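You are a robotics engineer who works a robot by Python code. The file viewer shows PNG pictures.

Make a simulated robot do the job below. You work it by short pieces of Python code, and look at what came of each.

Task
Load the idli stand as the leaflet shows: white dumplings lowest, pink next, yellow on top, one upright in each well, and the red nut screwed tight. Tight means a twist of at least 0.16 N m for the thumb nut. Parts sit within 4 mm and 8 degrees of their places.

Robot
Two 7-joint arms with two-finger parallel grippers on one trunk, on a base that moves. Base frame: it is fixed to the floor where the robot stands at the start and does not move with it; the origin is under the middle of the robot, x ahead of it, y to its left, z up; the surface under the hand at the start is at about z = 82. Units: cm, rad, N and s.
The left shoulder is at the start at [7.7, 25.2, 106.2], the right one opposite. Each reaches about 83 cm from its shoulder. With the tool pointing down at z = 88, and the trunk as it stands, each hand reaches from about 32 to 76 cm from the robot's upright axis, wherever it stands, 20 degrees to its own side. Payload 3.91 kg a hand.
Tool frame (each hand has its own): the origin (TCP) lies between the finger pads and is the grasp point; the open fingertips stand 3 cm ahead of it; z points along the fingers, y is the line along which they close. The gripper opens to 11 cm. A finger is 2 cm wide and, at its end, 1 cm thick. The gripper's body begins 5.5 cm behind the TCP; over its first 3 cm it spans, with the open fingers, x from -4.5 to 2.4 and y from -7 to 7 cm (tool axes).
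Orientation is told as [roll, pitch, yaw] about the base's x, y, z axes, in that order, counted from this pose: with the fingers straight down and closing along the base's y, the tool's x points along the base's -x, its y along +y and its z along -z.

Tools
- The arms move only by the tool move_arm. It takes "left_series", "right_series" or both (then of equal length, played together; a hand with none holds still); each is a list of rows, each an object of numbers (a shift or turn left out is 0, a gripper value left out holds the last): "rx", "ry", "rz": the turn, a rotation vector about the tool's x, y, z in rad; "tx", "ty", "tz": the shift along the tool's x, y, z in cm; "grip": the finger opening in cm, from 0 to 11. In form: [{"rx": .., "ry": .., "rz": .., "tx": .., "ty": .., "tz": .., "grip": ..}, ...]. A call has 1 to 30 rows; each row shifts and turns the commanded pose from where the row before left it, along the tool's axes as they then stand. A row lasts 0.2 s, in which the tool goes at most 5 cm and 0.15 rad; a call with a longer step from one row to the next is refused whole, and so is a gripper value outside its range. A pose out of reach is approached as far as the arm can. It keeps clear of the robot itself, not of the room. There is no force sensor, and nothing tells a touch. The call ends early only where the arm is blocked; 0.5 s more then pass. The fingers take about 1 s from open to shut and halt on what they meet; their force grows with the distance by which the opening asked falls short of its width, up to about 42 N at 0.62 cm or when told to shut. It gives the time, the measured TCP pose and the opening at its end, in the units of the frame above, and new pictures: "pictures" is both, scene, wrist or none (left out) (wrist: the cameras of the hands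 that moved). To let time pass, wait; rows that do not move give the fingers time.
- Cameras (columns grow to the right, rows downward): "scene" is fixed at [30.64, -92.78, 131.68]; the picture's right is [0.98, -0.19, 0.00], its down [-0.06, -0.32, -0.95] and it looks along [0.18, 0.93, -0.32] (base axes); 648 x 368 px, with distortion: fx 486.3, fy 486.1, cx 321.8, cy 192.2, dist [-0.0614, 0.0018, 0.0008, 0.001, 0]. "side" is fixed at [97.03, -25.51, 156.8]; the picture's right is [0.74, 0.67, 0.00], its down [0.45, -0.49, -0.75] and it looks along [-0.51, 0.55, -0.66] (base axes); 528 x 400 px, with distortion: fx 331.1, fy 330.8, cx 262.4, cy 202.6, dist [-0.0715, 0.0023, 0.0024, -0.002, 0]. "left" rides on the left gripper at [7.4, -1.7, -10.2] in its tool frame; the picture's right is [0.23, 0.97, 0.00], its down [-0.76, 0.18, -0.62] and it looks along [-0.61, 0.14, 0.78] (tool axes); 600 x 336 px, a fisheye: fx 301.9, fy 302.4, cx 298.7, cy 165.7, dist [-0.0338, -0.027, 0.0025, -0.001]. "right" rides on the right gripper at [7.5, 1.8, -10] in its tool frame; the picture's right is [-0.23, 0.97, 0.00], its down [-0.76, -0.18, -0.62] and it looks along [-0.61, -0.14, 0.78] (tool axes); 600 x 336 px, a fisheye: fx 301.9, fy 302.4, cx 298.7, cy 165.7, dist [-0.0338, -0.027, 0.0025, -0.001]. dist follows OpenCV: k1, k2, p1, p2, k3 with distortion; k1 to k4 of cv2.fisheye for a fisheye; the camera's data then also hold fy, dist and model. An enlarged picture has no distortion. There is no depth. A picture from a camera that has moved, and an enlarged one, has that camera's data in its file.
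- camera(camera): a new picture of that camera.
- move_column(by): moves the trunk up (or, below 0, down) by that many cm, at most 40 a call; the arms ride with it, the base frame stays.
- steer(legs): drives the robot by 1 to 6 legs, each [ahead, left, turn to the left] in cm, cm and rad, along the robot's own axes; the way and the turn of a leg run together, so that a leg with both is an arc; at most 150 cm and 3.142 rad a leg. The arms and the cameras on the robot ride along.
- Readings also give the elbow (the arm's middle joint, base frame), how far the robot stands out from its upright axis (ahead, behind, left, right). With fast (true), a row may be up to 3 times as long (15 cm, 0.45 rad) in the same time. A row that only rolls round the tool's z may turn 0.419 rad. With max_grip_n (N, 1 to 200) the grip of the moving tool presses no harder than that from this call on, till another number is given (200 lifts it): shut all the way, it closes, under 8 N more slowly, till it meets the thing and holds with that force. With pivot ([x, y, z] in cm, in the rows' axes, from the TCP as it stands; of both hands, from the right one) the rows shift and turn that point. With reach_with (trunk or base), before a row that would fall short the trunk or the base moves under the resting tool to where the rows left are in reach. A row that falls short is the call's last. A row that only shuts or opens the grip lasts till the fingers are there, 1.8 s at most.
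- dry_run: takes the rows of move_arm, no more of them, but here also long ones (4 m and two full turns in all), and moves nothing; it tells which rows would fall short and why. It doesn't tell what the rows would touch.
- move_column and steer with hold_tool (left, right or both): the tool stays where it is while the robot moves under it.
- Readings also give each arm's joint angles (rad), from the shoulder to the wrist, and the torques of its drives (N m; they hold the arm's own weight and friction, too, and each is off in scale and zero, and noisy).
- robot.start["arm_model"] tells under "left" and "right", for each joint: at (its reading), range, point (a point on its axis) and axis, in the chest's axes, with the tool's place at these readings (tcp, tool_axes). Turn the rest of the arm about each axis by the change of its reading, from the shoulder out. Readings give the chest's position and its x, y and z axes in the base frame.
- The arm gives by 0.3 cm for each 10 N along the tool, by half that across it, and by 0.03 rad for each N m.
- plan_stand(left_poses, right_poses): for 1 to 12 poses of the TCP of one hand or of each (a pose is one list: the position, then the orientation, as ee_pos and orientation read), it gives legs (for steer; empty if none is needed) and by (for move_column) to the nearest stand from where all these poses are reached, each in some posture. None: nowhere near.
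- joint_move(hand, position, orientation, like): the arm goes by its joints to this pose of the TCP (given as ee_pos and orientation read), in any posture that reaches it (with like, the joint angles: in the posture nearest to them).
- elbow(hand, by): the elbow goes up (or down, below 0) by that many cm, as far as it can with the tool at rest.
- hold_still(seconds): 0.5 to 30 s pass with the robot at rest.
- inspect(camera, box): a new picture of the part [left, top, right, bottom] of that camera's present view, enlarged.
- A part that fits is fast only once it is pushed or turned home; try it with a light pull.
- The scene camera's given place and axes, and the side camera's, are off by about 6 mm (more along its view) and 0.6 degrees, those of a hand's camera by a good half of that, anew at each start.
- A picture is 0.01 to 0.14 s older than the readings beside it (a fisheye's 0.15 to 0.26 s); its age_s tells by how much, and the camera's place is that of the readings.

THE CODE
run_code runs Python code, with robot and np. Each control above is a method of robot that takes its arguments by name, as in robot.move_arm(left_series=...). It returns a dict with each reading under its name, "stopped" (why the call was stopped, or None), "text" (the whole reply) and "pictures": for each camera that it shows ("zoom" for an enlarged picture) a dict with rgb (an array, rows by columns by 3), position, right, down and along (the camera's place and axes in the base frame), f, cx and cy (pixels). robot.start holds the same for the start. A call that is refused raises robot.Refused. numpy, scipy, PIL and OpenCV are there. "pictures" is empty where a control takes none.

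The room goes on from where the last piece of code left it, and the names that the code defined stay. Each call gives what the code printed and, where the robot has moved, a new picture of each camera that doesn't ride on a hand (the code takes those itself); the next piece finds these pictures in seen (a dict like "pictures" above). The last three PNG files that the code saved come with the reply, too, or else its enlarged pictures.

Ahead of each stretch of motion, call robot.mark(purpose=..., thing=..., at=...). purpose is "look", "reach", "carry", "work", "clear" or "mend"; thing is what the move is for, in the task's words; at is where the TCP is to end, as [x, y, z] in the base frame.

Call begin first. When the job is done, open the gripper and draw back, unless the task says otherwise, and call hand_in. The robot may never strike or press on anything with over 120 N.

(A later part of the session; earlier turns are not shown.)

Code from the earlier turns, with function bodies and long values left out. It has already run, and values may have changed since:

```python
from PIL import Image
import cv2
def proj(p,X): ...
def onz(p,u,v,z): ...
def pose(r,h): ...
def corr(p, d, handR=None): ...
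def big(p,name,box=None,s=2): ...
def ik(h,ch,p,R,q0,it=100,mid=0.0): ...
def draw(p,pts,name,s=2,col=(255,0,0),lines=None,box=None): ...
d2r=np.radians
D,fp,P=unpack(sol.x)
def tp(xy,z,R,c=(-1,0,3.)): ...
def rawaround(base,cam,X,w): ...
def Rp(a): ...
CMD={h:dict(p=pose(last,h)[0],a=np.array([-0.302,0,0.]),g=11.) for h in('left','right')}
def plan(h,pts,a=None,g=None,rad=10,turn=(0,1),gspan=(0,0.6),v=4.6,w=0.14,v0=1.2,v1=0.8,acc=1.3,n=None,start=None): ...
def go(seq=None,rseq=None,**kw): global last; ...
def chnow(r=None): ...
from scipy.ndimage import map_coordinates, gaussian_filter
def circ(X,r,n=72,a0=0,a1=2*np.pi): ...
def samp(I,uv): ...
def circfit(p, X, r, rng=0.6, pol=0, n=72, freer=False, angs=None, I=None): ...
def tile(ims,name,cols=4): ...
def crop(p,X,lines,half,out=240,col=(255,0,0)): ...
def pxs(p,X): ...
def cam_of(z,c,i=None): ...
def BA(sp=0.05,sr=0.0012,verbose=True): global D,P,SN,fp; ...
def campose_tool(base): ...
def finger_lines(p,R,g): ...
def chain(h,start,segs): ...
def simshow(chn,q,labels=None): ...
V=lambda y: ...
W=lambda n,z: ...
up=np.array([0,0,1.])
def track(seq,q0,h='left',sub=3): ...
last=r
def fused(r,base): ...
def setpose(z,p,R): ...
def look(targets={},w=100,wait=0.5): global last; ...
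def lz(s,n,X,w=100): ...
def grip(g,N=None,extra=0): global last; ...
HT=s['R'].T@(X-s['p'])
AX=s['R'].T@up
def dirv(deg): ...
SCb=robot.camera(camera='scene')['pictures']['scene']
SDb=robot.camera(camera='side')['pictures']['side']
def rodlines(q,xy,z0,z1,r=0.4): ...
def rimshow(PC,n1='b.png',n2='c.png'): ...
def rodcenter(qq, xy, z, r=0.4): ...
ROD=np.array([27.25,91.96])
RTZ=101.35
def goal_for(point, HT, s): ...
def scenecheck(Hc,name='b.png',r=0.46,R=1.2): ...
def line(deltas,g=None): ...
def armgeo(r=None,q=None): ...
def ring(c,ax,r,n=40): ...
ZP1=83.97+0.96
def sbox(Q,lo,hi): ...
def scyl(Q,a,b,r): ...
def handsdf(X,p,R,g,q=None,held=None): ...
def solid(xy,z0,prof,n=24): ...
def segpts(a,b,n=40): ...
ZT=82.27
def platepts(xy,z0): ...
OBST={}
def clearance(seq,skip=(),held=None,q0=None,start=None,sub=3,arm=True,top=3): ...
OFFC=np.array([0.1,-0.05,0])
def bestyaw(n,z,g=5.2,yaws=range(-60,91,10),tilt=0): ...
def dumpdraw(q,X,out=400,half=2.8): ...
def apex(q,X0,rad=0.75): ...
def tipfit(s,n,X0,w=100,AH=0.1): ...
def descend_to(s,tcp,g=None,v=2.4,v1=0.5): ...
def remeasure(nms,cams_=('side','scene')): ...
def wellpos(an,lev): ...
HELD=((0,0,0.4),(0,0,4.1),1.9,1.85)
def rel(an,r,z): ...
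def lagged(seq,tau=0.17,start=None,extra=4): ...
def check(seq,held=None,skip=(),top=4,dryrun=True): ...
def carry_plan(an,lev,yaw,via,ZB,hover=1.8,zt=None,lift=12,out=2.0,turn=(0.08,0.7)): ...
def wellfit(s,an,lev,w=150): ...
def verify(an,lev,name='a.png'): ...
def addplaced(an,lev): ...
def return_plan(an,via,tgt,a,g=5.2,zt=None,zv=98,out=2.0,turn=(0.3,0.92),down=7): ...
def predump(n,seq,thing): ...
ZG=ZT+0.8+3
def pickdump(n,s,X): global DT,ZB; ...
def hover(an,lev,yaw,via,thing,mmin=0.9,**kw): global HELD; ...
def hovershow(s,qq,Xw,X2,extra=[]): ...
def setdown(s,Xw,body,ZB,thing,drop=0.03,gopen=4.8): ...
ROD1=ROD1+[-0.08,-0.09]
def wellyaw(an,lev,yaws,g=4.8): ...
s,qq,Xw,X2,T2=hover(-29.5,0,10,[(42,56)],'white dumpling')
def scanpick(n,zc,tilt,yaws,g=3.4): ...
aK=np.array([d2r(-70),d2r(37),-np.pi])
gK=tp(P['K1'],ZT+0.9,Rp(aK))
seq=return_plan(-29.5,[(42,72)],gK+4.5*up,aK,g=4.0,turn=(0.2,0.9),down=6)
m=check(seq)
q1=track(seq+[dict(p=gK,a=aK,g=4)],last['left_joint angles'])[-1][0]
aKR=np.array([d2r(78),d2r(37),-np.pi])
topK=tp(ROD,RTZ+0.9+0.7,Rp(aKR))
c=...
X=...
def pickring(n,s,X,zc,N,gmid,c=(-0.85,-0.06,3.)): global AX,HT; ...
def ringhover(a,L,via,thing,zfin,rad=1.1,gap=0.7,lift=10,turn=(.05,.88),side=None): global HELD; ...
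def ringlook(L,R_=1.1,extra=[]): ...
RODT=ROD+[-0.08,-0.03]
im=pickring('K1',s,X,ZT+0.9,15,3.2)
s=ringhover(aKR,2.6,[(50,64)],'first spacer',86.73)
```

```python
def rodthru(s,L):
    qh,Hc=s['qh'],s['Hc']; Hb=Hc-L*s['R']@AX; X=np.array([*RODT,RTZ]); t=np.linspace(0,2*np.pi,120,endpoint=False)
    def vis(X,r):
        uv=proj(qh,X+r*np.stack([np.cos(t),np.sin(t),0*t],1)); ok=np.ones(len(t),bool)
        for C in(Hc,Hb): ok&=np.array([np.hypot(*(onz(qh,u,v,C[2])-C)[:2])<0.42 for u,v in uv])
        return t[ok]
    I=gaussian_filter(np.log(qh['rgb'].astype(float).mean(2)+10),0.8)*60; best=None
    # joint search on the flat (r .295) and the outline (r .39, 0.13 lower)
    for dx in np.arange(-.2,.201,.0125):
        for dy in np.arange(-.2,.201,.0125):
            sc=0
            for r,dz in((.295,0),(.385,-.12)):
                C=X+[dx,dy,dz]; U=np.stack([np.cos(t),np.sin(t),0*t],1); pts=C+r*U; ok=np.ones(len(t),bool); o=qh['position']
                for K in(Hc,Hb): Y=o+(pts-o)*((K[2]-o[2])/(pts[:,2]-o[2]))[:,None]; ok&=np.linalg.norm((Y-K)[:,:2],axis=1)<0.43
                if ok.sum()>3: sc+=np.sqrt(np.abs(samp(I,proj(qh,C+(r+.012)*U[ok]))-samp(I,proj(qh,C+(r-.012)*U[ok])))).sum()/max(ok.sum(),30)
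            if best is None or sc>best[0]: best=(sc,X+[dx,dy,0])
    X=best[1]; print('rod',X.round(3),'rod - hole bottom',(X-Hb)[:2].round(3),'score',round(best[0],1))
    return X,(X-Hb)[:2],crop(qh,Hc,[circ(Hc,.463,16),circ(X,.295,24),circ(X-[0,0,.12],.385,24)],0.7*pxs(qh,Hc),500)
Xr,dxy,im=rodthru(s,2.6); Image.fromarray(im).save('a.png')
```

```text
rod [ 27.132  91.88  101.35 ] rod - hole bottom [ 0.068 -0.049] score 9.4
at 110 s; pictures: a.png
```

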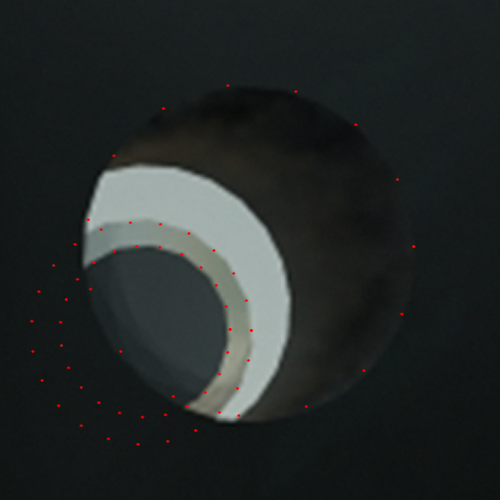

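```python
def thread(s,dxy,L,zfin,over=0.04):
    gap=s['Hc'][2]-L-RTZ; e0=(s['p']-s['cmd']['p'])[2]
    go(line([(dxy[0],dxy[1],-.1),(0,0,-(gap-.45)*.6),(0,0,-(gap-.45)*.4-.1),(0,0,-.3),(0,0,-.35),(0,0,-.4)]))
    s2=look(wait=0); Hc=s2['p']+s2['R']@HT; qh=lz(s2,'H',Hc,80); X,rr,e,inl=circfit(qh,Hc,0.463,rng=.15,freer=True); ez=(s2['p']-s2['cmd']['p'])[2]-e0
    print('in by',round(RTZ-(Hc[2]-L),2),'held up by',round(ez,2),'slip',(X-Hc).round(3),round(rr,3))
    im=crop(qh,Hc,[circ(Hc,.463,16)],1.3*pxs(qh,Hc),400); Image.fromarray(im).save('b.png')
    if ez>0.17 or np.linalg.norm(X-Hc)>0.04 or abs(rr-.465)>.008: raise RuntimeError('binds')
    seq=plan('left',[CMD['left']['p']+[0,0,zfin+L+over-Hc[2]]],v=1.8,v0=0.7,v1=0.3,acc=0.5)
    if clearance(seq,skip=['L1','L2','L3','S1','S2','S3'],top=4)<0.4 and False: raise RuntimeError('clearance')
    go(seq); s3=look(wait=0); Hc=s3['p']+s3['R']@HT; print('hole',Hc.round(2),'held up by',round((s3['p']-s3['cmd']['p'])[2]-e0,2)); s3['Hc']=Hc; return s3
sq=plan('left',[CMD['left']['p']+[0,0,86.73+2.6-s['Hc'][2]]]); sq=[dict(x,g=2.2) for x in sq]; clearance(sq,top=6,start=dict(CMD['left'],g=2.2))
s=thread(s,dxy,2.6,86.73)
def standshow(zc=90,name='a.png',w=100):
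    z=rawaround(SCb,'scene',np.array([*ROD,zc]),w); a=corr(z,D['scene']); z=rawaround(SDb,'side',np.array([*ROD,zc]),88); b=corr(z,D['side'])
    tile([cv2.resize(a['rgb'],(880,500),interpolation=cv2.INTER_CUBIC)[:,130:750],cv2.resize(b['rgb'],(660,500),interpolation=cv2.INTER_CUBIC)[:,20:640]],name,2); return a,b
standshow()
```

```text
clear: tip-rod 0.54 @1, finger-rod 0.54 @2, mount-rod 1.69 @5, cam-rod 1.69 @5, body-rod 1.86 @3, bracket-rod 3.32 @5
left t 111.1 stopped None pos [ 27.01  90.96 104.57] err [0.03 0.07 0.1 ] rot err [ 0.001 -0.002 -0.005] grip 2.06 
   q [1.934, 2.423, -1.401, 1.792, -2.04, 1.332, 1.087] tau [-6.21, 1.88, 7.79, 0.13, -0.53, -0.39, 0.06] elbow [-3.19, 67.5, 116.63] chest z 114.91
stop 33 fused [ 27.02  90.92 104.55] - cmd [0.045 0.025 0.083] [ 1.4 -1.9 -3.3] grip 2.06
in by 0.75 held up by 0.05 slip [-0.002 -0.01   0.   ] 0.467
   clear: tip-rod -0.45 @4, finger-rod -0.41 @2, mount-rod 1.57 @9, cam-rod 1.66 @10
left t 113.5 stopped None pos [27.05 90.92 90.77] err [0.07 0.03 0.13] rot err [ 0.002 -0.002 -0.004] grip 2.06 
   q [2.084, 2.405, -1.813, 1.777, -2.276, 1.101, 1.258] tau [-6.5, -0.78, 6.86, 1.19, -0.36, -0.24, 0.02] elbow [-3.04, 67.43, 112.25] chest z 114.86
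stop 34 fused [27.08 90.89 90.77] - cmd [0.108 0.    0.132] [ 2.  -2.8 -3.5] grip 2.06
hole [27.25 91.93 89.42] held up by 0.1
at 114 s; pictures: scene, side, b.png, a.png
```

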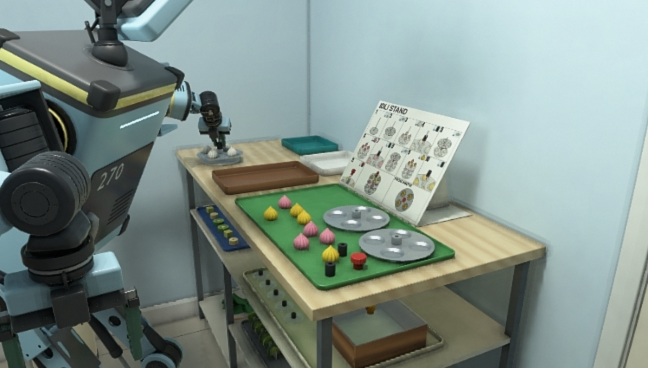

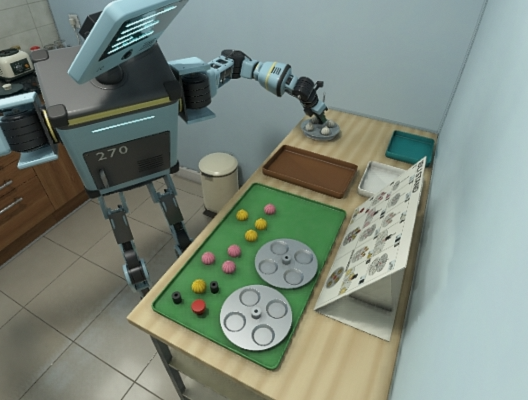

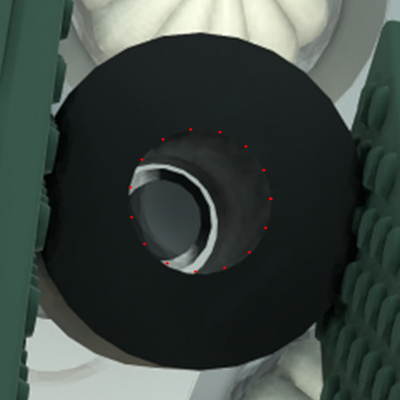

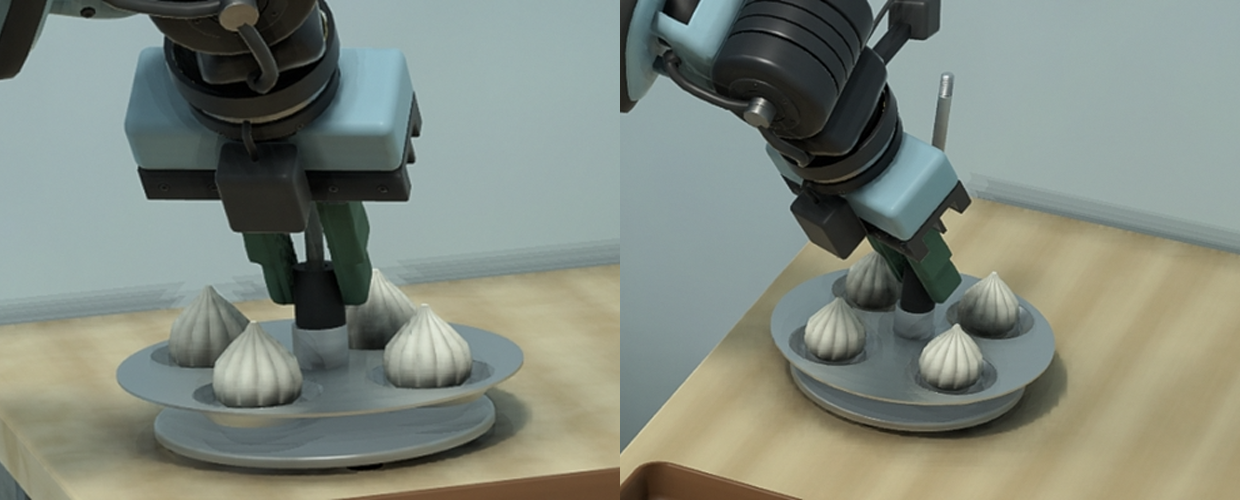

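```python
def leave_plan(via,tgt,a,g,back=10,zv=100,down=7,turn=(0.15,0.92)):
    p0=CMD['left']['p']; bk=-Rp(CMD['left']['a'])[:,2]; tgt=np.array(tgt)-OFFC*[0,1,0]; p1=p0+back*bk
    pts=[p1]+[np.array([v[0],v[1],max(zv,min(p1[2],zv+4))]) for v in via]+[tgt+[0,0,down],tgt]
    return plan('left',pts,a=a,g=g,rad=[(4,8)]+[14]*len(via)+[(14,down)],turn=turn,gspan=(.3,.8),v0=0.7,v1=0.7,acc=1.0)
def prering(n,seq,g,thing):
    robot.mark(purpose='reach',thing=thing,at=[float(x) for x in g]); go(seq); s=look()
    qq=lz(s,n,P[n]); X,rr,e,inl=circfit(qq,P[n],0.46,pol=1,freer=True); print(n,(X-P[n]).round(2),round(rr,3),inl)
    tile([crop(qq,X,[circ(X,rr,16),circ(X,1.2 if n[0]=='P' else 1.1,30)],2.5*pxs(qq,X),400),cv2.resize(s['base']['rgb'],(714,400))],'a.png',2); return s,X
robot.mark(purpose='clear',thing='first spacer',at=[float(x) for x in CMD['left']['p']]); grip(3.6)
OBST['S1']=solid(ROD1,86.73,[(z,1.1) for z in(0,.7,1.3,2,2.6)])
aP2=np.array([d2r(-12),d2r(35),-np.pi]); g2=tp(P['PL2'],83.45,Rp(aP2))
seq=leave_plan([(48,58)],g2+4.5*up,aP2,4.4); m=check(seq); print(clearance(seq+[dict(p=g2,a=aP2,g=3.4)],skip=['PL2','S1','rod']))
if m>0.3: s,X=prering('PL2',seq,g2,'second plate'); standshow(name='b.png')
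```

```text
left t 114.1 stopped None pos [27.08 90.9  90.73] err [0.1  0.01 0.09] rot err [ 0.002 -0.002 -0.004] grip 3.62 
   q [2.084, 2.405, -1.815, 1.778, -2.279, 1.1, 1.262] tau [-6.47, -1.44, 7.98, 0.39, -0.39, -0.19, -0.05] elbow [-3.04, 67.43, 112.25] chest z 114.86
0 23 q [ 1.85  0.91 -1.57  1.87 -2.28  1.21  1.2 ] el [ 40.  54. 110.] lowest [ 40.  54. 110.] margin 0.08 J2 err 0.00
   clear: tip-S1 0.52 @0, finger-S1 1.09 @0, finger-rod 1.18 @0, tip-rod 1.22 @1
   clear: tip-S1 0.52 @0, finger-S1 0.95 @0, tip-rod 1.16 @2, finger-rod 1.17 @0
   every row is in reach
   clear: tip-L1 1.36 @0, finger-d0_-29 2.25 @0, tip-d0_-29 2.34 @1
1.3550138511555732
left t 119.3 stopped None pos [62.05 23.06 91.1 ] err [-0.2  -0.25  0.12] rot err [ 0.002 -0.001 -0.002] grip 4.44 
   q [1.857, 0.901, -1.578, 1.874, -2.286, 1.208, 1.21] tau [16.13, 1.42, 8.09, 1.32, -0.52, -0.32, 0.02] elbow [39.79, 53.78, 110.13] chest z 115.16
stop 35 fused [62.06 23.18 91.1 ] - cmd [-0.189 -0.128  0.12 ] [ 0.4  0.3 -0.8] grip 4.44
PL2 [-0.02  0.07  0.  ] 0.465 1.0
at 120 s; pictures: scene, side, a.png, b.png
```

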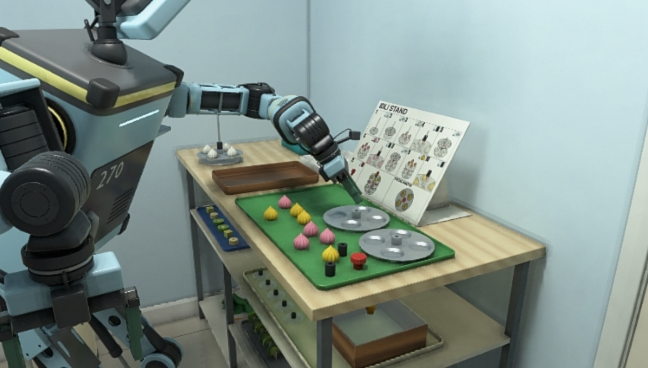

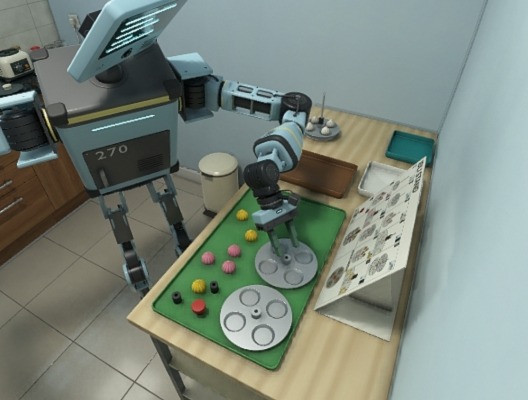

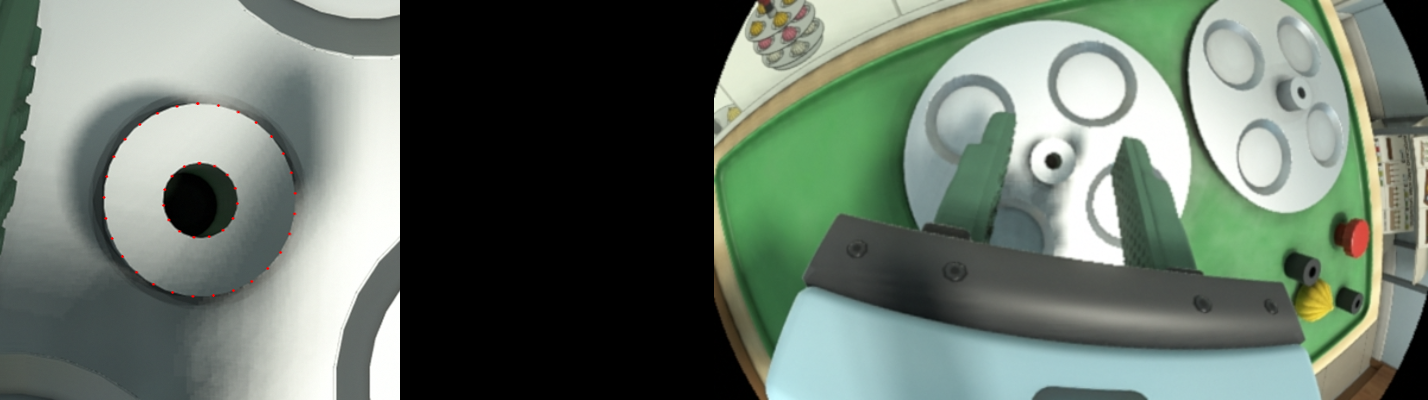

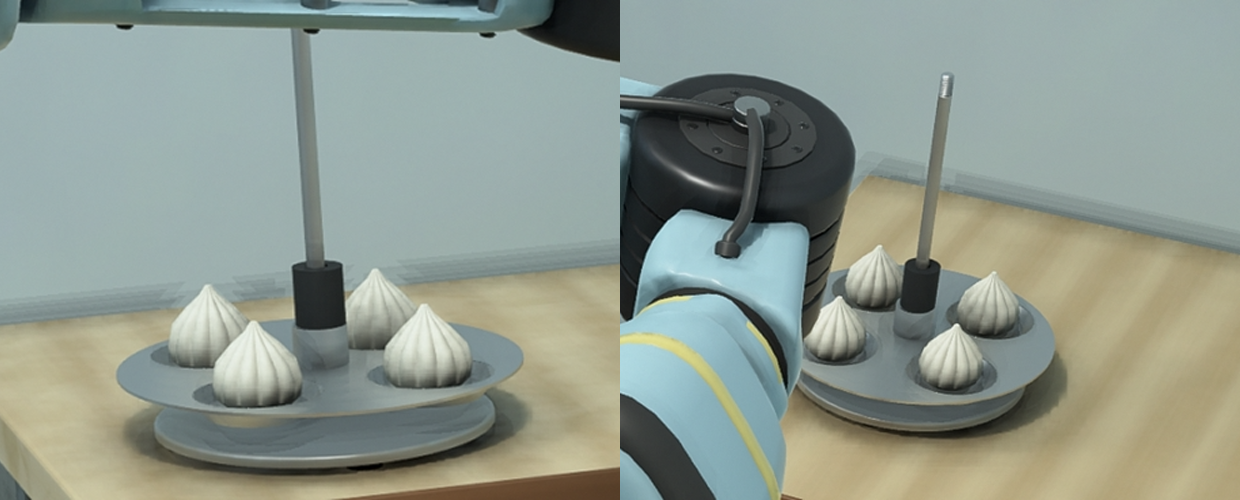

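```python
im=pickring('PL2',s,X,83.45,20,3.4,c=(-0.9,-0.06,3.)); Image.fromarray(im).save('b.png')
RODT=np.array([27.15,91.9]); aR2=aP2+[np.pi/2,0,0]
s=ringhover(aR2,2.76,[(50,66)],'second plate',89.33,rad=8.85,lift=13)
Xr,dxy,im=rodthru(s,2.76); Image.fromarray(im).save('c.png')
```

```text
left t 121.3 stopped None pos [62.2  23.31 86.37] err [-0.12 -0.1   0.01] rot err [ 0.002 -0.001 -0.   ] grip 3.52 
   q [1.766, 0.883, -1.597, 1.829, -2.379, 1.14, 1.243] tau [16.61, 1.87, 7.7, 2.2, -0.42, -0.3, -0.06] elbow [39.82, 53.44, 108.22] chest z 115.16
left t 122.6 stopped None pos [62.19 23.31 86.37] err [-0.13 -0.1   0.01] rot err [-0.001  0.    -0.001] grip 2.27 
   q [1.766, 0.883, -1.595, 1.829, -2.377, 1.138, 1.243] tau [16.6, 1.63, 7.7, 1.78, -0.5, -0.24, 0.0] elbow [39.82, 53.44, 108.22] chest z 115.16
stop 36 fused [62.17 23.28 86.51] - cmd [-0.154 -0.133  0.146] [-0.9 -0.7 -0.3] grip 2.27
hole in tool [-0.078 -0.047  1.828] moved [ 0.04 -0.02  0.  ] 0.467 1.0
0 25 q [ 2.16  2.37 -1.35  1.76 -2.13  1.56  0.95] el [ -2.  68. 112.] lowest [ 40.  54. 109.] margin 0.20 J2 err 0.00
   clear: held-rod 0.70 @24, held-PL3 0.89 @0, tip-rod 2.05 @24, finger-rod 3.95 @24
   clear: held-rod 0.70 @28, held-PL3 0.89 @0, tip-rod 2.05 @28, finger-rod 3.95 @28
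   every row is in reach
left t 128.0 stopped None pos [ 26.99  91.05 106.38] err [0.1  0.07 0.03] rot err [ 0.002  0.002 -0.005] grip 2.24 
   q [2.154, 2.367, -1.339, 1.752, -2.117, 1.557, 0.948] tau [-5.95, -2.08, 8.33, 1.53, -0.55, -0.46, 0.0] elbow [-1.78, 68.38, 112.05] chest z 114.94
stop 37 fused [ 26.91  90.99 106.36] - cmd [0.015 0.009 0.011] [ 0.5  1.3 -4.8] grip 2.24
hole [ 27.07  91.96 104.82] off [-0.08  0.06] gap 0.71 axis [0.002 0.    1.   ] slip [-0.002  0.     0.   ] 0.469 0.8472222222222222
rod [ 27.1    91.925 101.35 ] rod - hole bottom [ 0.038 -0.034] score 7.5
at 129 s; pictures: scene, side, b.png, a.png, c.png
```

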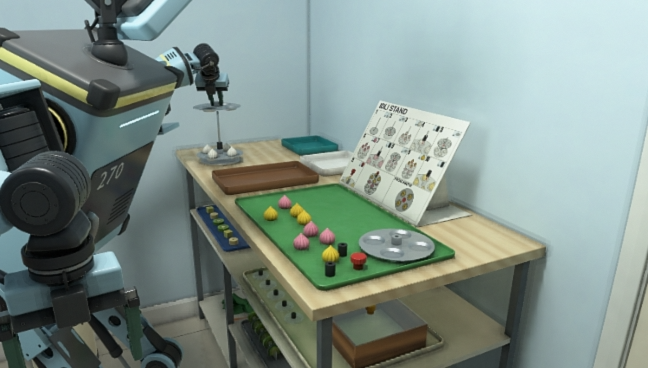

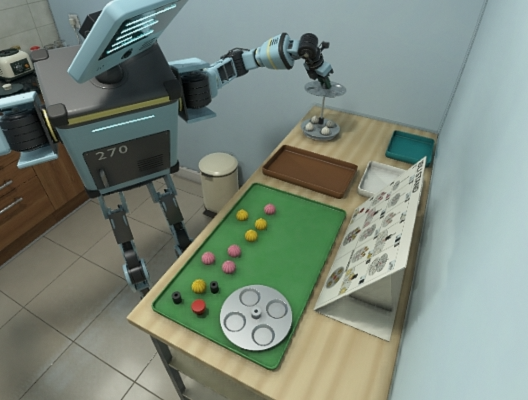

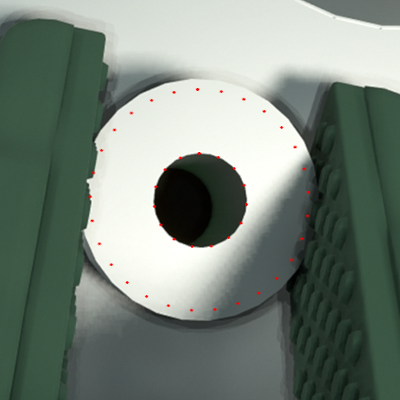

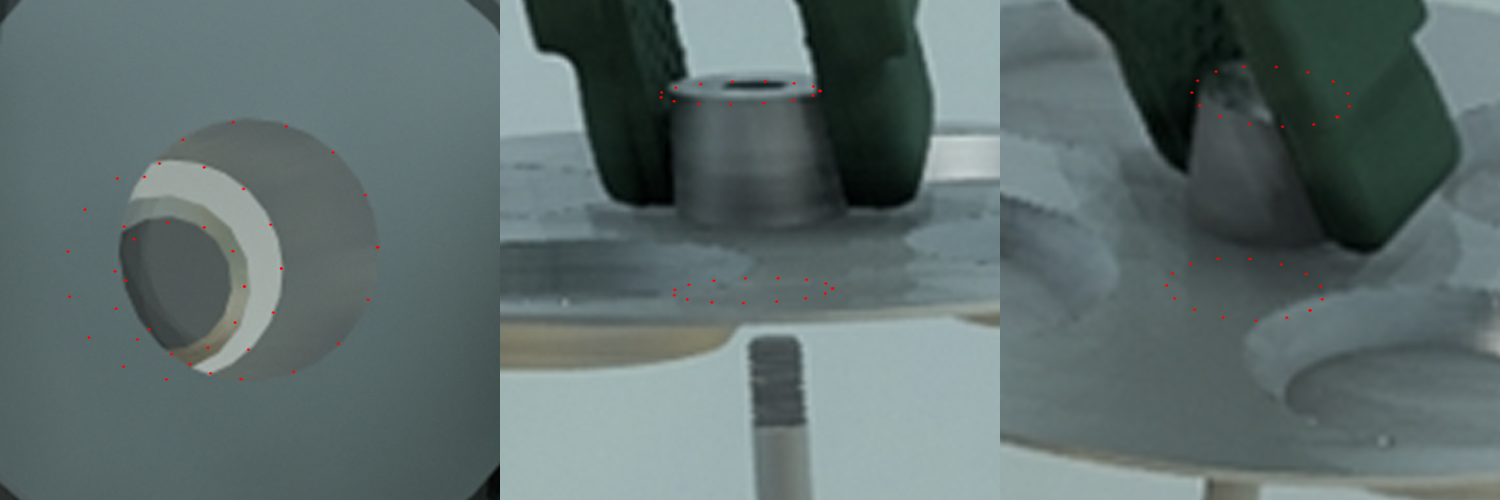

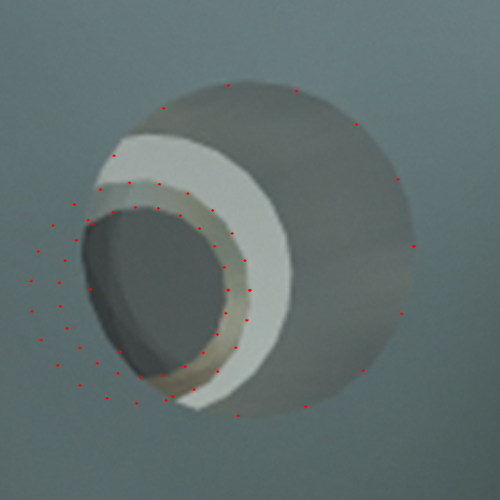

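```python
sq=plan('left',[CMD['left']['p']+[0,0,89.33+2.76-s['Hc'][2]]]); sq=[dict(x,g=2.4) for x in sq]; clearance(sq,top=5,start=dict(CMD['left'],g=2.4))
s=thread(s,dxy,2.76,89.33,over=-0.06)
standshow(92)
```

```text
clear: tip-rod 0.66 @2, finger-rod 0.66 @2, mount-rod 1.59 @3, body-rod 1.62 @4, wrist-rod 4.13 @5
left t 130.2 stopped None pos [ 27.1   90.83 104.93] err [ 0.17 -0.11  0.09] rot err [-0.     0.003 -0.004] grip 2.24 
   q [2.176, 2.375, -1.375, 1.763, -2.133, 1.536, 0.956] tau [-6.98, -3.2, 7.68, 1.08, -0.55, -0.46, 0.01] elbow [-2.01, 68.33, 111.47] chest z 114.67
stop 38 fused [ 27.05  90.87 104.88] - cmd [ 0.121 -0.073  0.034] [ 0.9  0.8 -5.4] grip 2.24
in by 0.78 held up by 0.02 slip [-0.002  0.001  0.   ] 0.468
   clear: tip-rod -0.49 @2, finger-rod -0.41 @8, mount-rod 1.40 @4, body-rod 1.65 @7
left t 132.4 stopped None pos [27.   90.88 93.62] err [ 0.07 -0.06  0.08] rot err [ 0.004  0.001 -0.007] grip 2.24 
   q [2.292, 2.435, -1.717, 1.775, -2.29, 1.316, 1.059] tau [-6.64, -4.24, 6.76, 1.64, 0.04, -0.1, -0.04] elbow [-2.95, 67.08, 107.93] chest z 115.15
stop 39 fused [26.94 90.91 93.68] - cmd [ 0.011 -0.032  0.145] [ 4.9  0.7 -5.4] grip 2.24
hole [27.1  91.89 92.15] held up by 0.13
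at 132 s; pictures: scene, side, b.png, a.png
```

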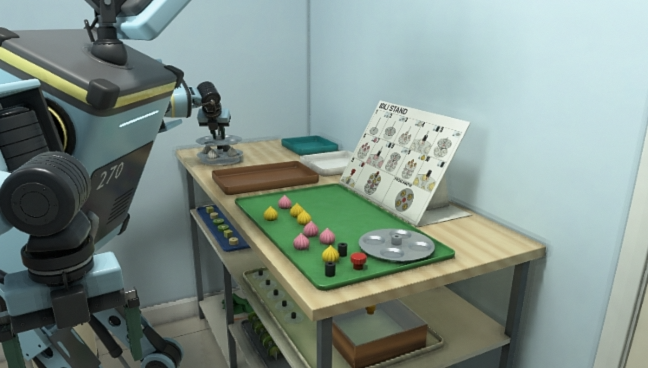

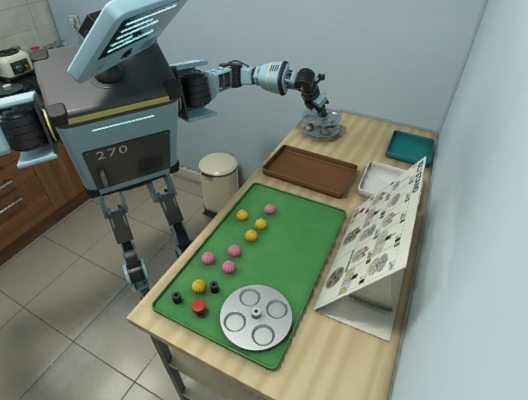

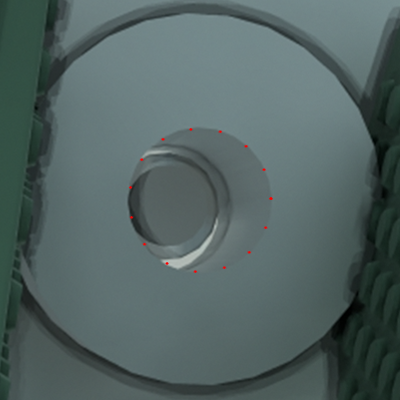

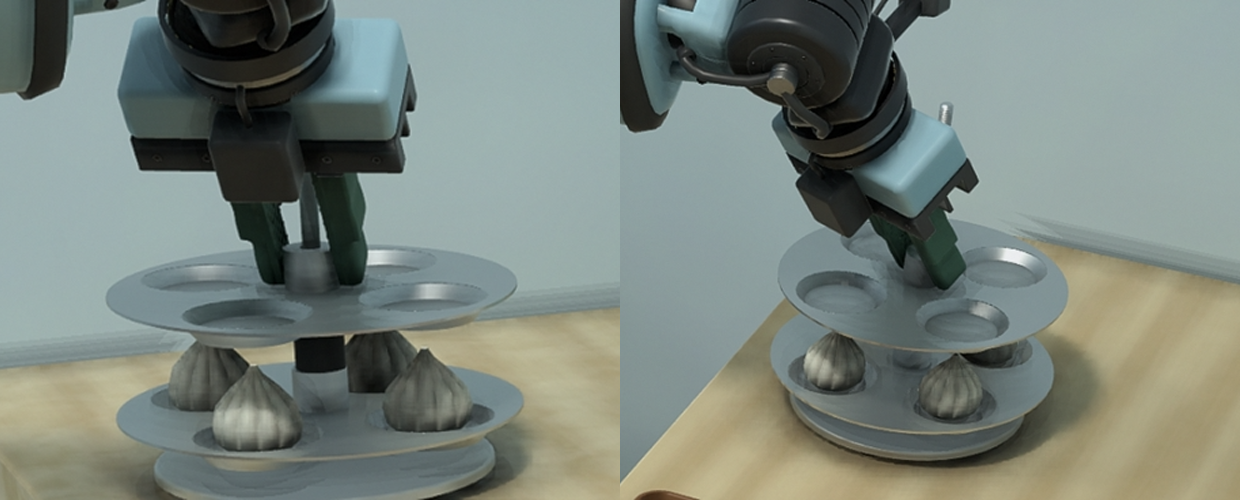

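```python
robot.mark(purpose='clear',thing='second plate',at=[float(x) for x in CMD['left']['p']]); grip(4.0)
OBST['L2']=platepts(ROD1,89.33)
def wellangles(s,lev,ans=(60.5,150.5,-29.5)):
    Xs=[]
    for an in ans:
        X0=wellpos(an,lev); qq=lz(s,'w%d'%an,X0,140); X,rr,e,inl=circfit(qq,X0,2.735,rng=.4,freer=True,n=144); Xs.append(X); print(an,(X-X0).round(2),round(rr,3),round(inl,2))
    d=Xs[1]-Xs[2]; print('angle',np.degrees(np.arctan2(d[1],d[0])).round(1),'centre',((Xs[1]+Xs[2])/2).round(2))
s=look(); wellangles(s,1)
for n in('P1','P2','P3','P4'): print(n,bestyaw(n,ZG))
seq=leave_plan([(43,60)],W('P1',ZG+4.0),V(0),5.2); m=check(seq)
if m>0.3:
    s,q,X,sc=predump('P1',seq,'pink dumpling'); tile([dumpdraw(q,X,400),cv2.resize(s['base']['rgb'],(714,400))[:,157:557]],'a.png',2)
```

```text
left t 132.9 stopped None pos [27.1  90.87 93.59] err [ 0.17 -0.07  0.05] rot err [ 0.002  0.001 -0.008] grip 4.05 
   q [2.292, 2.433, -1.717, 1.773, -2.286, 1.316, 1.059] tau [-6.3, -3.55, 7.04, 1.7, -0.32, -0.18, 0.02] elbow [-2.95, 67.08, 107.93] chest z 115.14
stop 40 fused [26.98 90.83 93.64] - cmd [ 0.046 -0.115  0.104] [ 1.3  0.8 -5.9] grip 4.05
60.5 [0.04 0.09 0.  ] 2.755 0.82
150.5 [-0.01  0.09  0.  ] 2.759 0.56
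-29.5 [ 0.02 -0.    0.  ] 2.754 0.48
angle 150.2 centre [27.1  91.85 90.29]
P1 [(-60, 4.0), (-50, 3.7), (-40, 3.5), (-30, 2.9), (-20, 2.4), (-10, 2.0), (0, 1.9), (10, 1.9), (20, 2.0), (30, 1.9), (40, 1.9), (50, 2.1), (60, 2.5), (70, 3.0), (80, 3.6), (90, 4.2)]
P2 [(-60, 2.4), (-50, 2.1), (-40, 2.1), (-30, 2.2), (-20, 1.6), (-10, 1.1), (0, 0.6), (10, 0.3), (20, 0.3), (30, 0.4), (40, 0.3), (50, 0.3), (60, 0.5), (70, 0.9), (80, 1.5), (90, 2.1)]
P3 [(-60, 1.1), (-50, 1.3), (-40, 1.6), (-30, 2.0), (-20, 1.7), (-10, 1.1), (0, 0.6), (10, 0.3), (20, 0.2), (30, 0.3), (40, 0.3), (50, 0.2), (60, 0.5), (70, 0.9), (80, 1.3), (90, 1.1)]
P4 [(-60, 0.6), (-50, 0.6), (-40, 0.7), (-30, 1.0), (-20, 1.3), (-10, 1.8), (0, 2.2), (10, 2.5), (20, 3.0), (30, 2.5), (40, 1.9), (50, 1.5), (60, 1.1), (70, 0.8), (80, 0.6), (90, 0.6)]
0 20 q [ 2.03  1.29 -1.75  2.18 -1.67  1.43  1.2 ] el [ 32.  64. 114.] lowest [ -3.  67. 108.] margin 0.09 J2 err 0.00
   clear: tip-L2 0.54 @0, finger-L2 1.26 @0, finger-rod 1.43 @0, tip-rod 1.45 @1
   clear: tip-L2 0.38 @0, finger-L2 1.12 @0, tip-rod 1.42 @2, finger-rod 1.45 @1
   every row is in reach
left t 137.9 stopped None pos [45.55 36.23 90.07] err [-0.09 -0.07  0.  ] rot err [-0.004  0.002 -0.001] grip 5.13 
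   q [1.986, 1.292, -1.695, 2.185, -1.674, 1.44, 1.204] tau [11.15, 0.32, 6.89, 1.24, -0.01, -0.07, 0.0] elbow [31.77, 63.88, 113.61] chest z 115.19
stop 41 fused [45.51 36.26 90.11] - cmd [-0.136 -0.034  0.045] [-3.3  1.6 -1.2] grip 5.13
P1 [-0.14  0.06  0.  ] 0.38
at 138 s; pictures: scene, side, a.png
```

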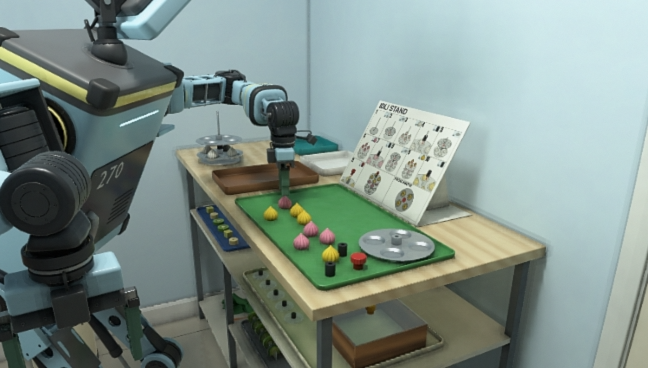

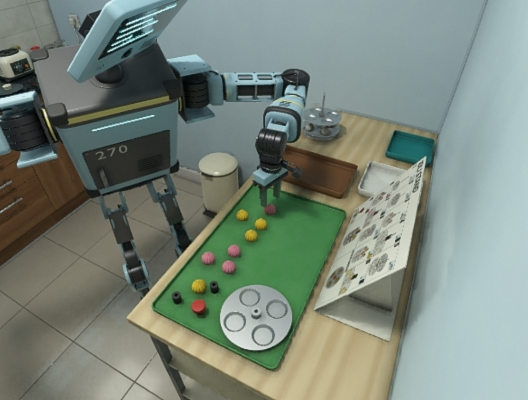

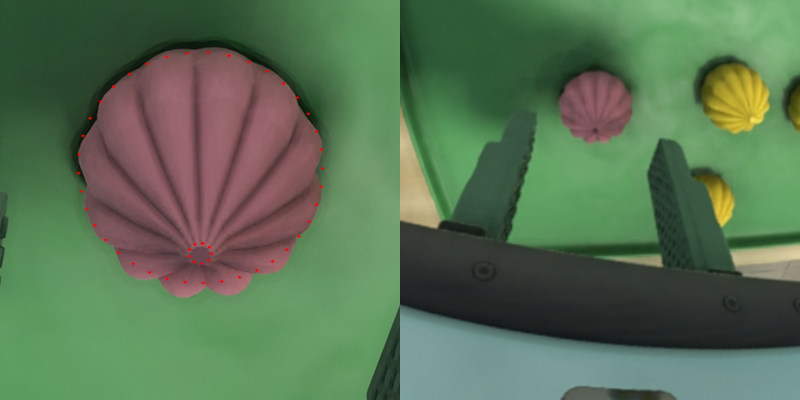

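```python
def wellpos(an,lev): return np.array([*ROD1,ZP1+5.42*lev])+5.4*dirv(an)
def wellfit(s,an,lev,w=150):
    X0=wellpos(an,lev); qq=lz(s,'well',X0,w); X,rr,e,inl=circfit(qq,X0,2.735,rng=.45,n=144); X2,rr2,e2,inl2=circfit(qq,X-[0,0,.6],2.143,rng=0,n=144)
    X3,rr3,_,_=circfit(qq,X,2.735,rng=0,n=144,freer=True)
    print('well',(X-X0).round(2),round(inl,2),'bottom',(X2-X0).round(2),round(inl2,2),'free r',round(rr3,3)); return qq,X
q0,X0=pickdump('P1',s,X)
s,qq,Xw,X2,T2=hover(60.5,1,20.5,[rel(-15,12,0)],'pink dumpling',zt=101)
hovershow(s,qq,Xw,X2,[dumpdraw(q0,X0,400)])
```

```text
left t 139.3 stopped None pos [45.47 36.17 86.13] err [-0.17 -0.12  0.1 ] rot err [-0.002  0.002 -0.003] grip 5.13 
   q [1.93, 1.264, -1.773, 2.15, -1.758, 1.34, 1.211] tau [11.22, 0.63, 6.65, 1.57, 0.03, -0.07, 0.0] elbow [32.33, 63.1, 112.49] chest z 115.24
left t 140.7 stopped None pos [45.47 36.16 86.17] err [-0.17 -0.13  0.14] rot err [-0.002  0.002 -0.003] grip 3.62 
   q [1.929, 1.265, -1.772, 2.152, -1.758, 1.342, 1.213] tau [11.34, 0.7, 6.52, 1.44, 0.02, -0.01, -0.02] elbow [32.48, 63.24, 112.47] chest z 115.24
stop 42 fused [45.55 36.16 86.09] - cmd [-0.088 -0.13   0.061] [-2.   1.4 -1. ] grip 3.62
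tip in tool [-0.06 -0.05  0.19] moved [-0.01 -0.09  0.  ] score 0.41 TCP above base 3.82
0 22 q [ 2.21  1.9  -1.57  0.69 -1.74  1.63 -0.55] el [ 13.  71. 113.] lowest [ 11.  71. 113.] margin 0.22 J6 err 0.00
   clear: held-L2 1.26 @21, box-rod 1.39 @21, body-rod 1.53 @21, tip-L2 2.08 @21
   clear: held-L2 1.27 @25, box-rod 1.39 @25, body-rod 1.53 @25, tip-L2 2.08 @25
   every row is in reach
left t 145.5 stopped None pos [29.83 96.76 95.3 ] err [ 0.03 -0.06 -0.07] rot err [-0.001  0.003 -0.   ] grip 3.62 
   q [2.206, 1.901, -1.56, 0.695, -1.744, 1.642, -0.55] tau [-2.0, -3.99, 4.45, 1.65, 0.1, -0.14, 0.01] elbow [13.37, 70.93, 112.52] chest z 114.97
stop 43 fused [29.9  96.76 95.37] - cmd [ 0.107 -0.06   0.004] [-1.7  1.8 -0.9] grip 3.62
well [-0.02  0.05  0.  ] 0.49 bottom [-0.02  0.06 -0.6 ] 0.57 free r 2.75
tip in tool [-0.02 -0.05  0.19] 0.47
at 146 s; pictures: scene, side, a.png
```

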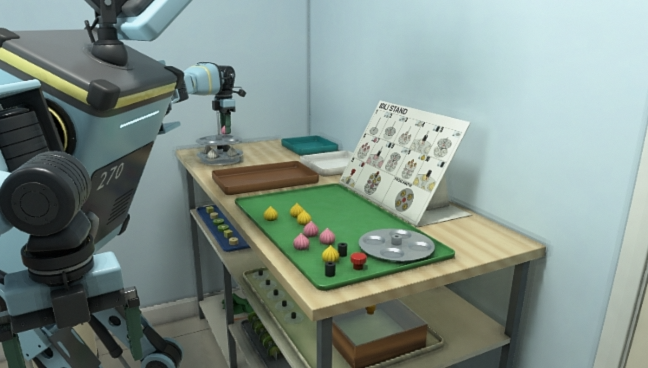

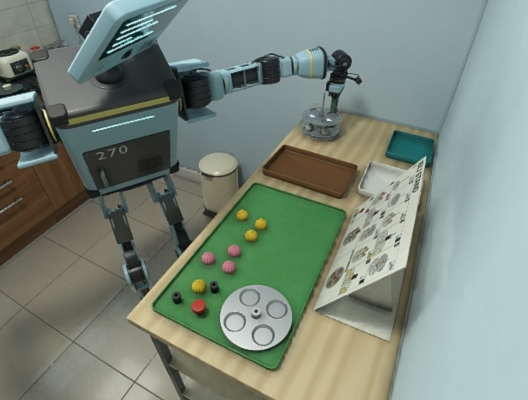

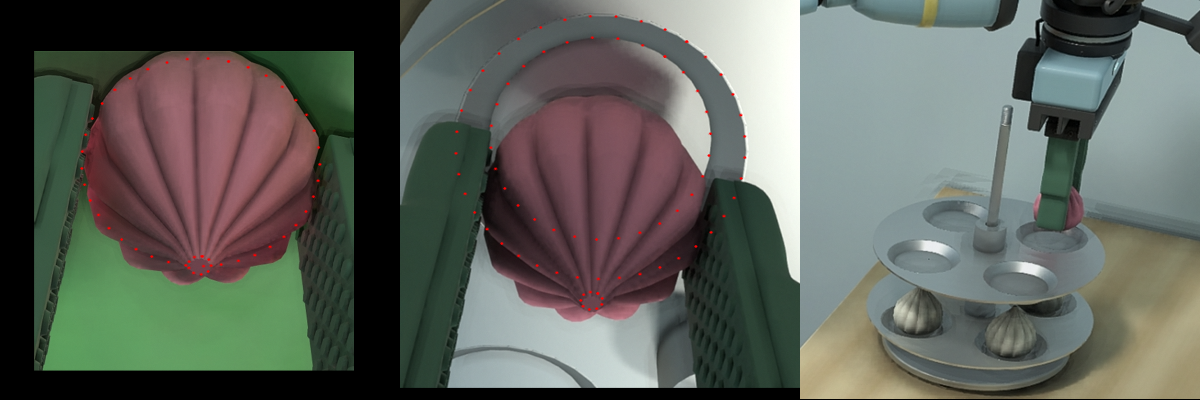

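```python
setdown(s,Xw,T2,ZB,'pink dumpling',drop=0.05); s=verify(60.5,1); addplaced(60.5,1)
```

```text
left t 147.1 stopped None pos [29.7  96.58 93.65] err [ 0.03 -0.01  0.04] rot err [-0.001  0.003 -0.   ] grip 3.62 
   q [2.234, 1.92, -1.637, 0.724, -1.71, 1.604, -0.536] tau [-2.15, -4.97, 4.6, 1.42, 0.1, -0.15, -0.05] elbow [12.58, 70.92, 112.22] chest z 114.97
left t 147.7 stopped None pos [29.7  96.58 93.65] err [ 0.03 -0.01  0.04] rot err [-0.002  0.    -0.   ] grip 4.82 
   q [2.234, 1.92, -1.637, 0.723, -1.709, 1.602, -0.536] tau [-2.49, -4.51, 4.68, 1.48, 0.0, -0.06, -0.01] elbow [12.58, 70.92, 112.22] chest z 114.97
stop 44 fused [29.72 96.56 93.65] - cmd [ 0.051 -0.03   0.038] [-2.4  0.9  0.5] grip 4.82
well [-0.02  0.07  0.  ] 0.47 bottom [-0.01  0.1  -0.6 ] 0.56 free r 2.747
dumpling - well [-0.05  0.05  3.08] 0.42
at 148 s; pictures: scene, side, a.png
```

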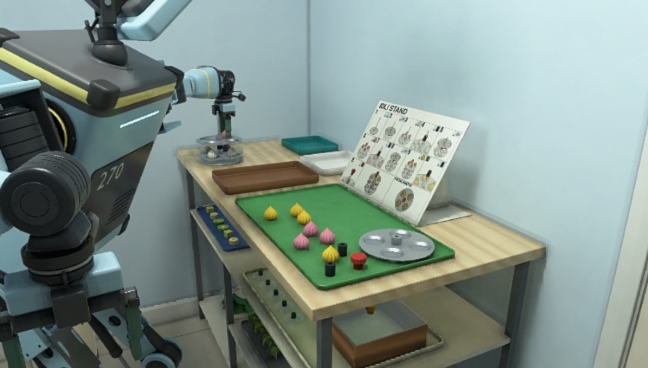

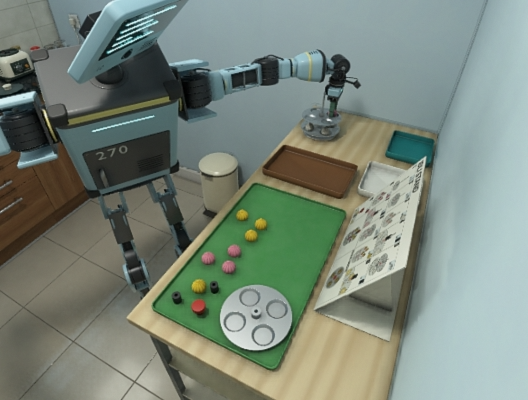

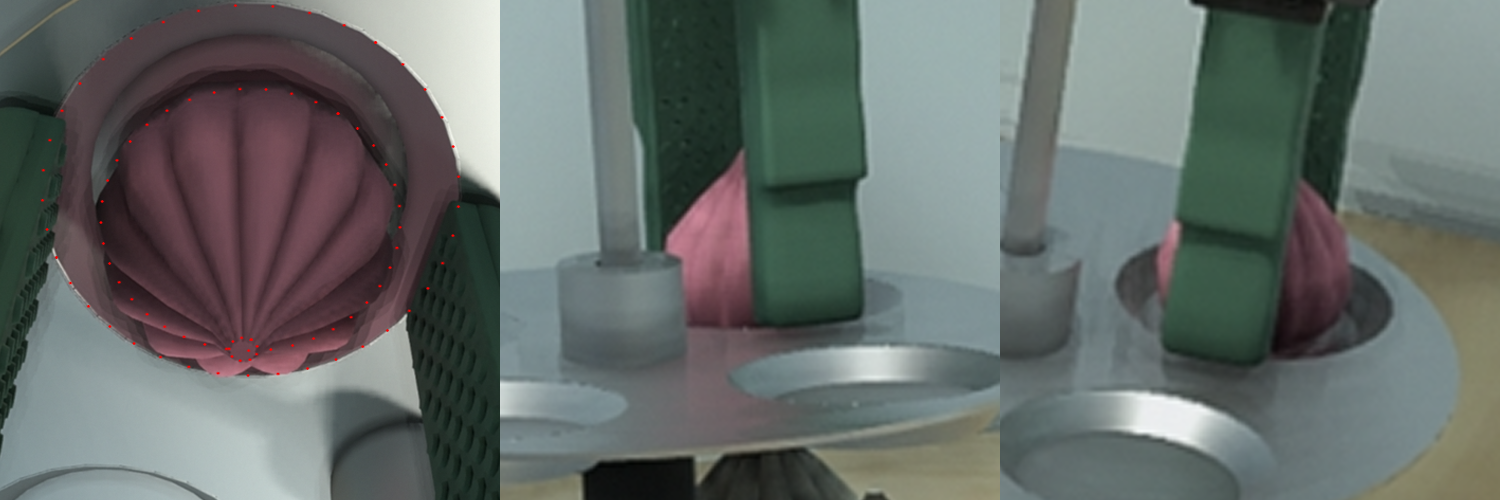

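```python
def fetch(an,via,n,yaw,thing,**kw):
    seq=return_plan(an,via,W(n,ZG+4.0),V(yaw),**kw); m=check(seq,top=3)
    if m<0.2: raise RuntimeError('clearance')
    X=np.concatenate([OBST[k] for k in OBST if k!=n]); c=min(d.min() for d in handsdf(X,W(n,ZG),Rp(V(yaw)),5.2).values()); print('grasp clearance',round(c,2))
    if c<0.7: raise RuntimeError('grasp clearance')
    s,q,X,sc=predump(n,seq,thing)
    if np.linalg.norm(X-P[n])>0.45 or sc<0.3: Image.fromarray(dumpdraw(q,X,600)).save('a.png'); raise RuntimeError('tip')
    return pickdump(n,s,X)
print(wellyaw(-119.5,1,range(15,95,10)))
q0,X0=fetch(60.5,[rel(-15,12,0)],'P2',-30,'pink dumpling',zt=101)
s,qq,Xw,X2,T2=hover(-119.5,1,40,[(42,54)],'pink dumpling',zt=100.5,turn=(0.08,0.8))
hovershow(s,qq,Xw,X2,[dumpdraw(q0,X0,400)])
```

```text
[(15, 0.94), (25, 1.55), (35, 2.04), (45, 2.35), (55, 2.5), (65, 2.55), (75, 2.38), (85, 2.06)]
0 25 q [ 2.    0.65 -1.67  1.81 -1.63  1.46  0.94] el [ 43.  46. 113.] lowest [ 13.  71. 113.] margin 0.21 J6 err 0.00
   clear: tip-d1_60 0.49 @0, box-rod 1.22 @0, body-rod 1.34 @0
   clear: tip-d1_60 0.47 @0, box-rod 1.21 @0, body-rod 1.33 @0
   every row is in reach
grasp clearance 2.17
left t 153.7 stopped None pos [49.38 15.8  90.15] err [-0.25 -0.18  0.08] rot err [-0.001 -0.003  0.001] grip 5.22 
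   q [1.953, 0.649, -1.625, 1.813, -1.655, 1.489, 0.949] tau [17.46, 0.49, 7.38, 0.73, -0.08, -0.14, -0.07] elbow [43.2, 46.01, 111.63] chest z 115.11
stop 45 fused [49.41 15.89 90.14] - cmd [-0.213 -0.092  0.073] [-1.4 -0.9  1.3] grip 5.22
P2 [-0.09 -0.    0.  ] 0.4
left t 155.1 stopped None pos [49.62 15.88 86.07] err [-0.2  -0.09  0.07] rot err [-0.001 -0.001  0.001] grip 5.22 
   q [1.913, 0.637, -1.681, 1.778, -1.705, 1.414, 0.937] tau [17.73, 0.42, 7.52, 1.49, -0.09, -0.09, 0.04] elbow [43.31, 45.77, 110.53] chest z 114.9
left t 156.4 stopped None pos [49.59 15.89 86.06] err [-0.23 -0.08  0.06] rot err [-0.001 -0.001  0.001] grip 3.78 
   q [1.913, 0.637, -1.681, 1.778, -1.705, 1.414, 0.937] tau [18.03, 0.1, 7.45, 1.34, 0.03, -0.07, -0.01] elbow [43.49, 45.72, 110.34] chest z 114.9
stop 46 fused [49.66 15.86 86.06] - cmd [-0.157 -0.112  0.068] [-0.6 -1.   0.6] grip 3.78
tip in tool [-0.03 -0.07  0.17] moved [0.03 0.01 0.  ] score 0.44 TCP above base 3.79
0 24 q [ 2.21  2.32 -1.55  1.49 -1.7   1.71  0.16] el [ -0.  69. 111.] lowest [ -0.  69. 111.] margin 0.17 J6 err 0.00
   clear: held-L2 1.26 @23, held-P3 1.96 @0, tip-L2 2.05 @23, tip-P3 2.08 @0
   clear: held-L2 1.27 @27, held-P3 1.96 @0, tip-L2 2.06 @27, tip-P3 2.07 @0
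   every row is in reach
left t 161.6 stopped None pos [24.26 86.86 95.29] err [ 0.08 -0.04 -0.05] rot err [ 0.002  0.003 -0.004] grip 3.78 
   q [2.028, 2.325, -1.564, 1.492, -1.571, 1.578, 0.166] tau [-7.06, -0.28, 8.01, 0.44, 0.01, -0.06, 0.03] elbow [-0.5, 68.78, 114.33] chest z 115.13
stop 47 fused [24.29 86.82 95.41] - cmd [ 0.104 -0.079  0.07 ] [ 1.   2.9 -3.2] grip 3.78
well [-0.04 -0.01  0.  ] 0.39 bottom [-0.04  0.01 -0.6 ] 0.46 free r 2.749
tip in tool [-0.04 -0.06  0.17] 0.48
at 162 s; pictures: scene, side, a.png
```

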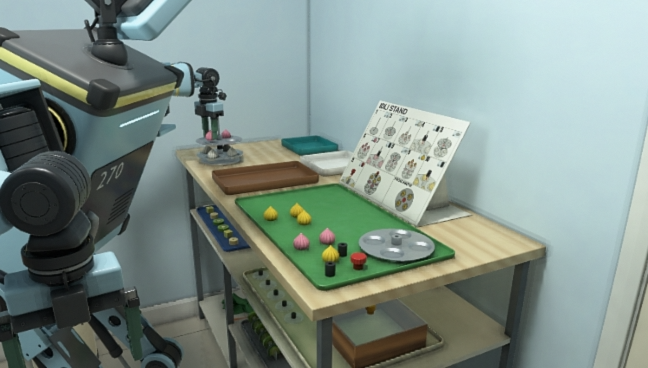

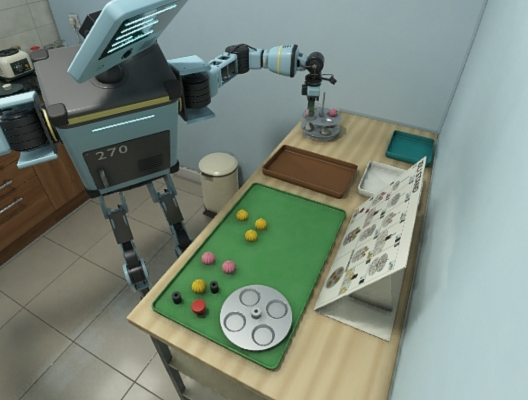

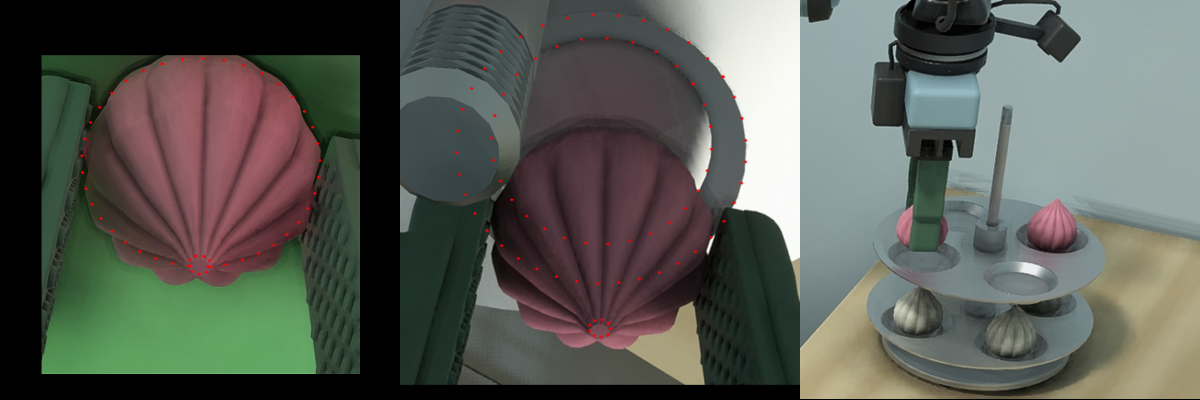

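```python
qt=lz(s,'thread',np.array([*ROD1,RTZ-0.7]),130)
draw(qt,[[*ROD1,RTZ-k*0.125] for k in range(11)],'b.png',s=1)
setdown(s,Xw,T2,ZB,'pink dumpling',drop=0.05); s=verify(-119.5,1); addplaced(-119.5,1)
```

```text
left t 163.2 stopped None pos [24.46 87.03 93.62] err [ 0.1  -0.13  0.09] rot err [ 0.002  0.003 -0.004] grip 3.78 
   q [2.04, 2.316, -1.618, 1.478, -1.576, 1.532, 0.161] tau [-6.14, -0.02, 7.26, 0.59, -0.03, -0.09, 0.01] elbow [-0.47, 68.81, 113.6] chest z 115.13
left t 163.7 stopped None pos [24.46 87.02 93.62] err [ 0.1  -0.14  0.09] rot err [ 0.002  0.003 -0.004] grip 4.8 
   q [2.04, 2.318, -1.618, 1.478, -1.576, 1.532, 0.161] tau [-6.64, -0.45, 7.74, 0.39, 0.04, -0.08, -0.03] elbow [-0.47, 68.81, 113.6] chest z 115.13
stop 48 fused [24.47 87.09 93.64] - cmd [ 0.109 -0.072  0.111] [ 1.3  2.2 -2.9] grip 4.8
well [ 0.01 -0.01  0.  ] 0.36 bottom [-0.    0.03 -0.6 ] 0.35 free r 2.756
dumpling - well [-0.08 -0.03  3.08] 0.42
at 164 s; pictures: scene, side, b.png, a.png
```

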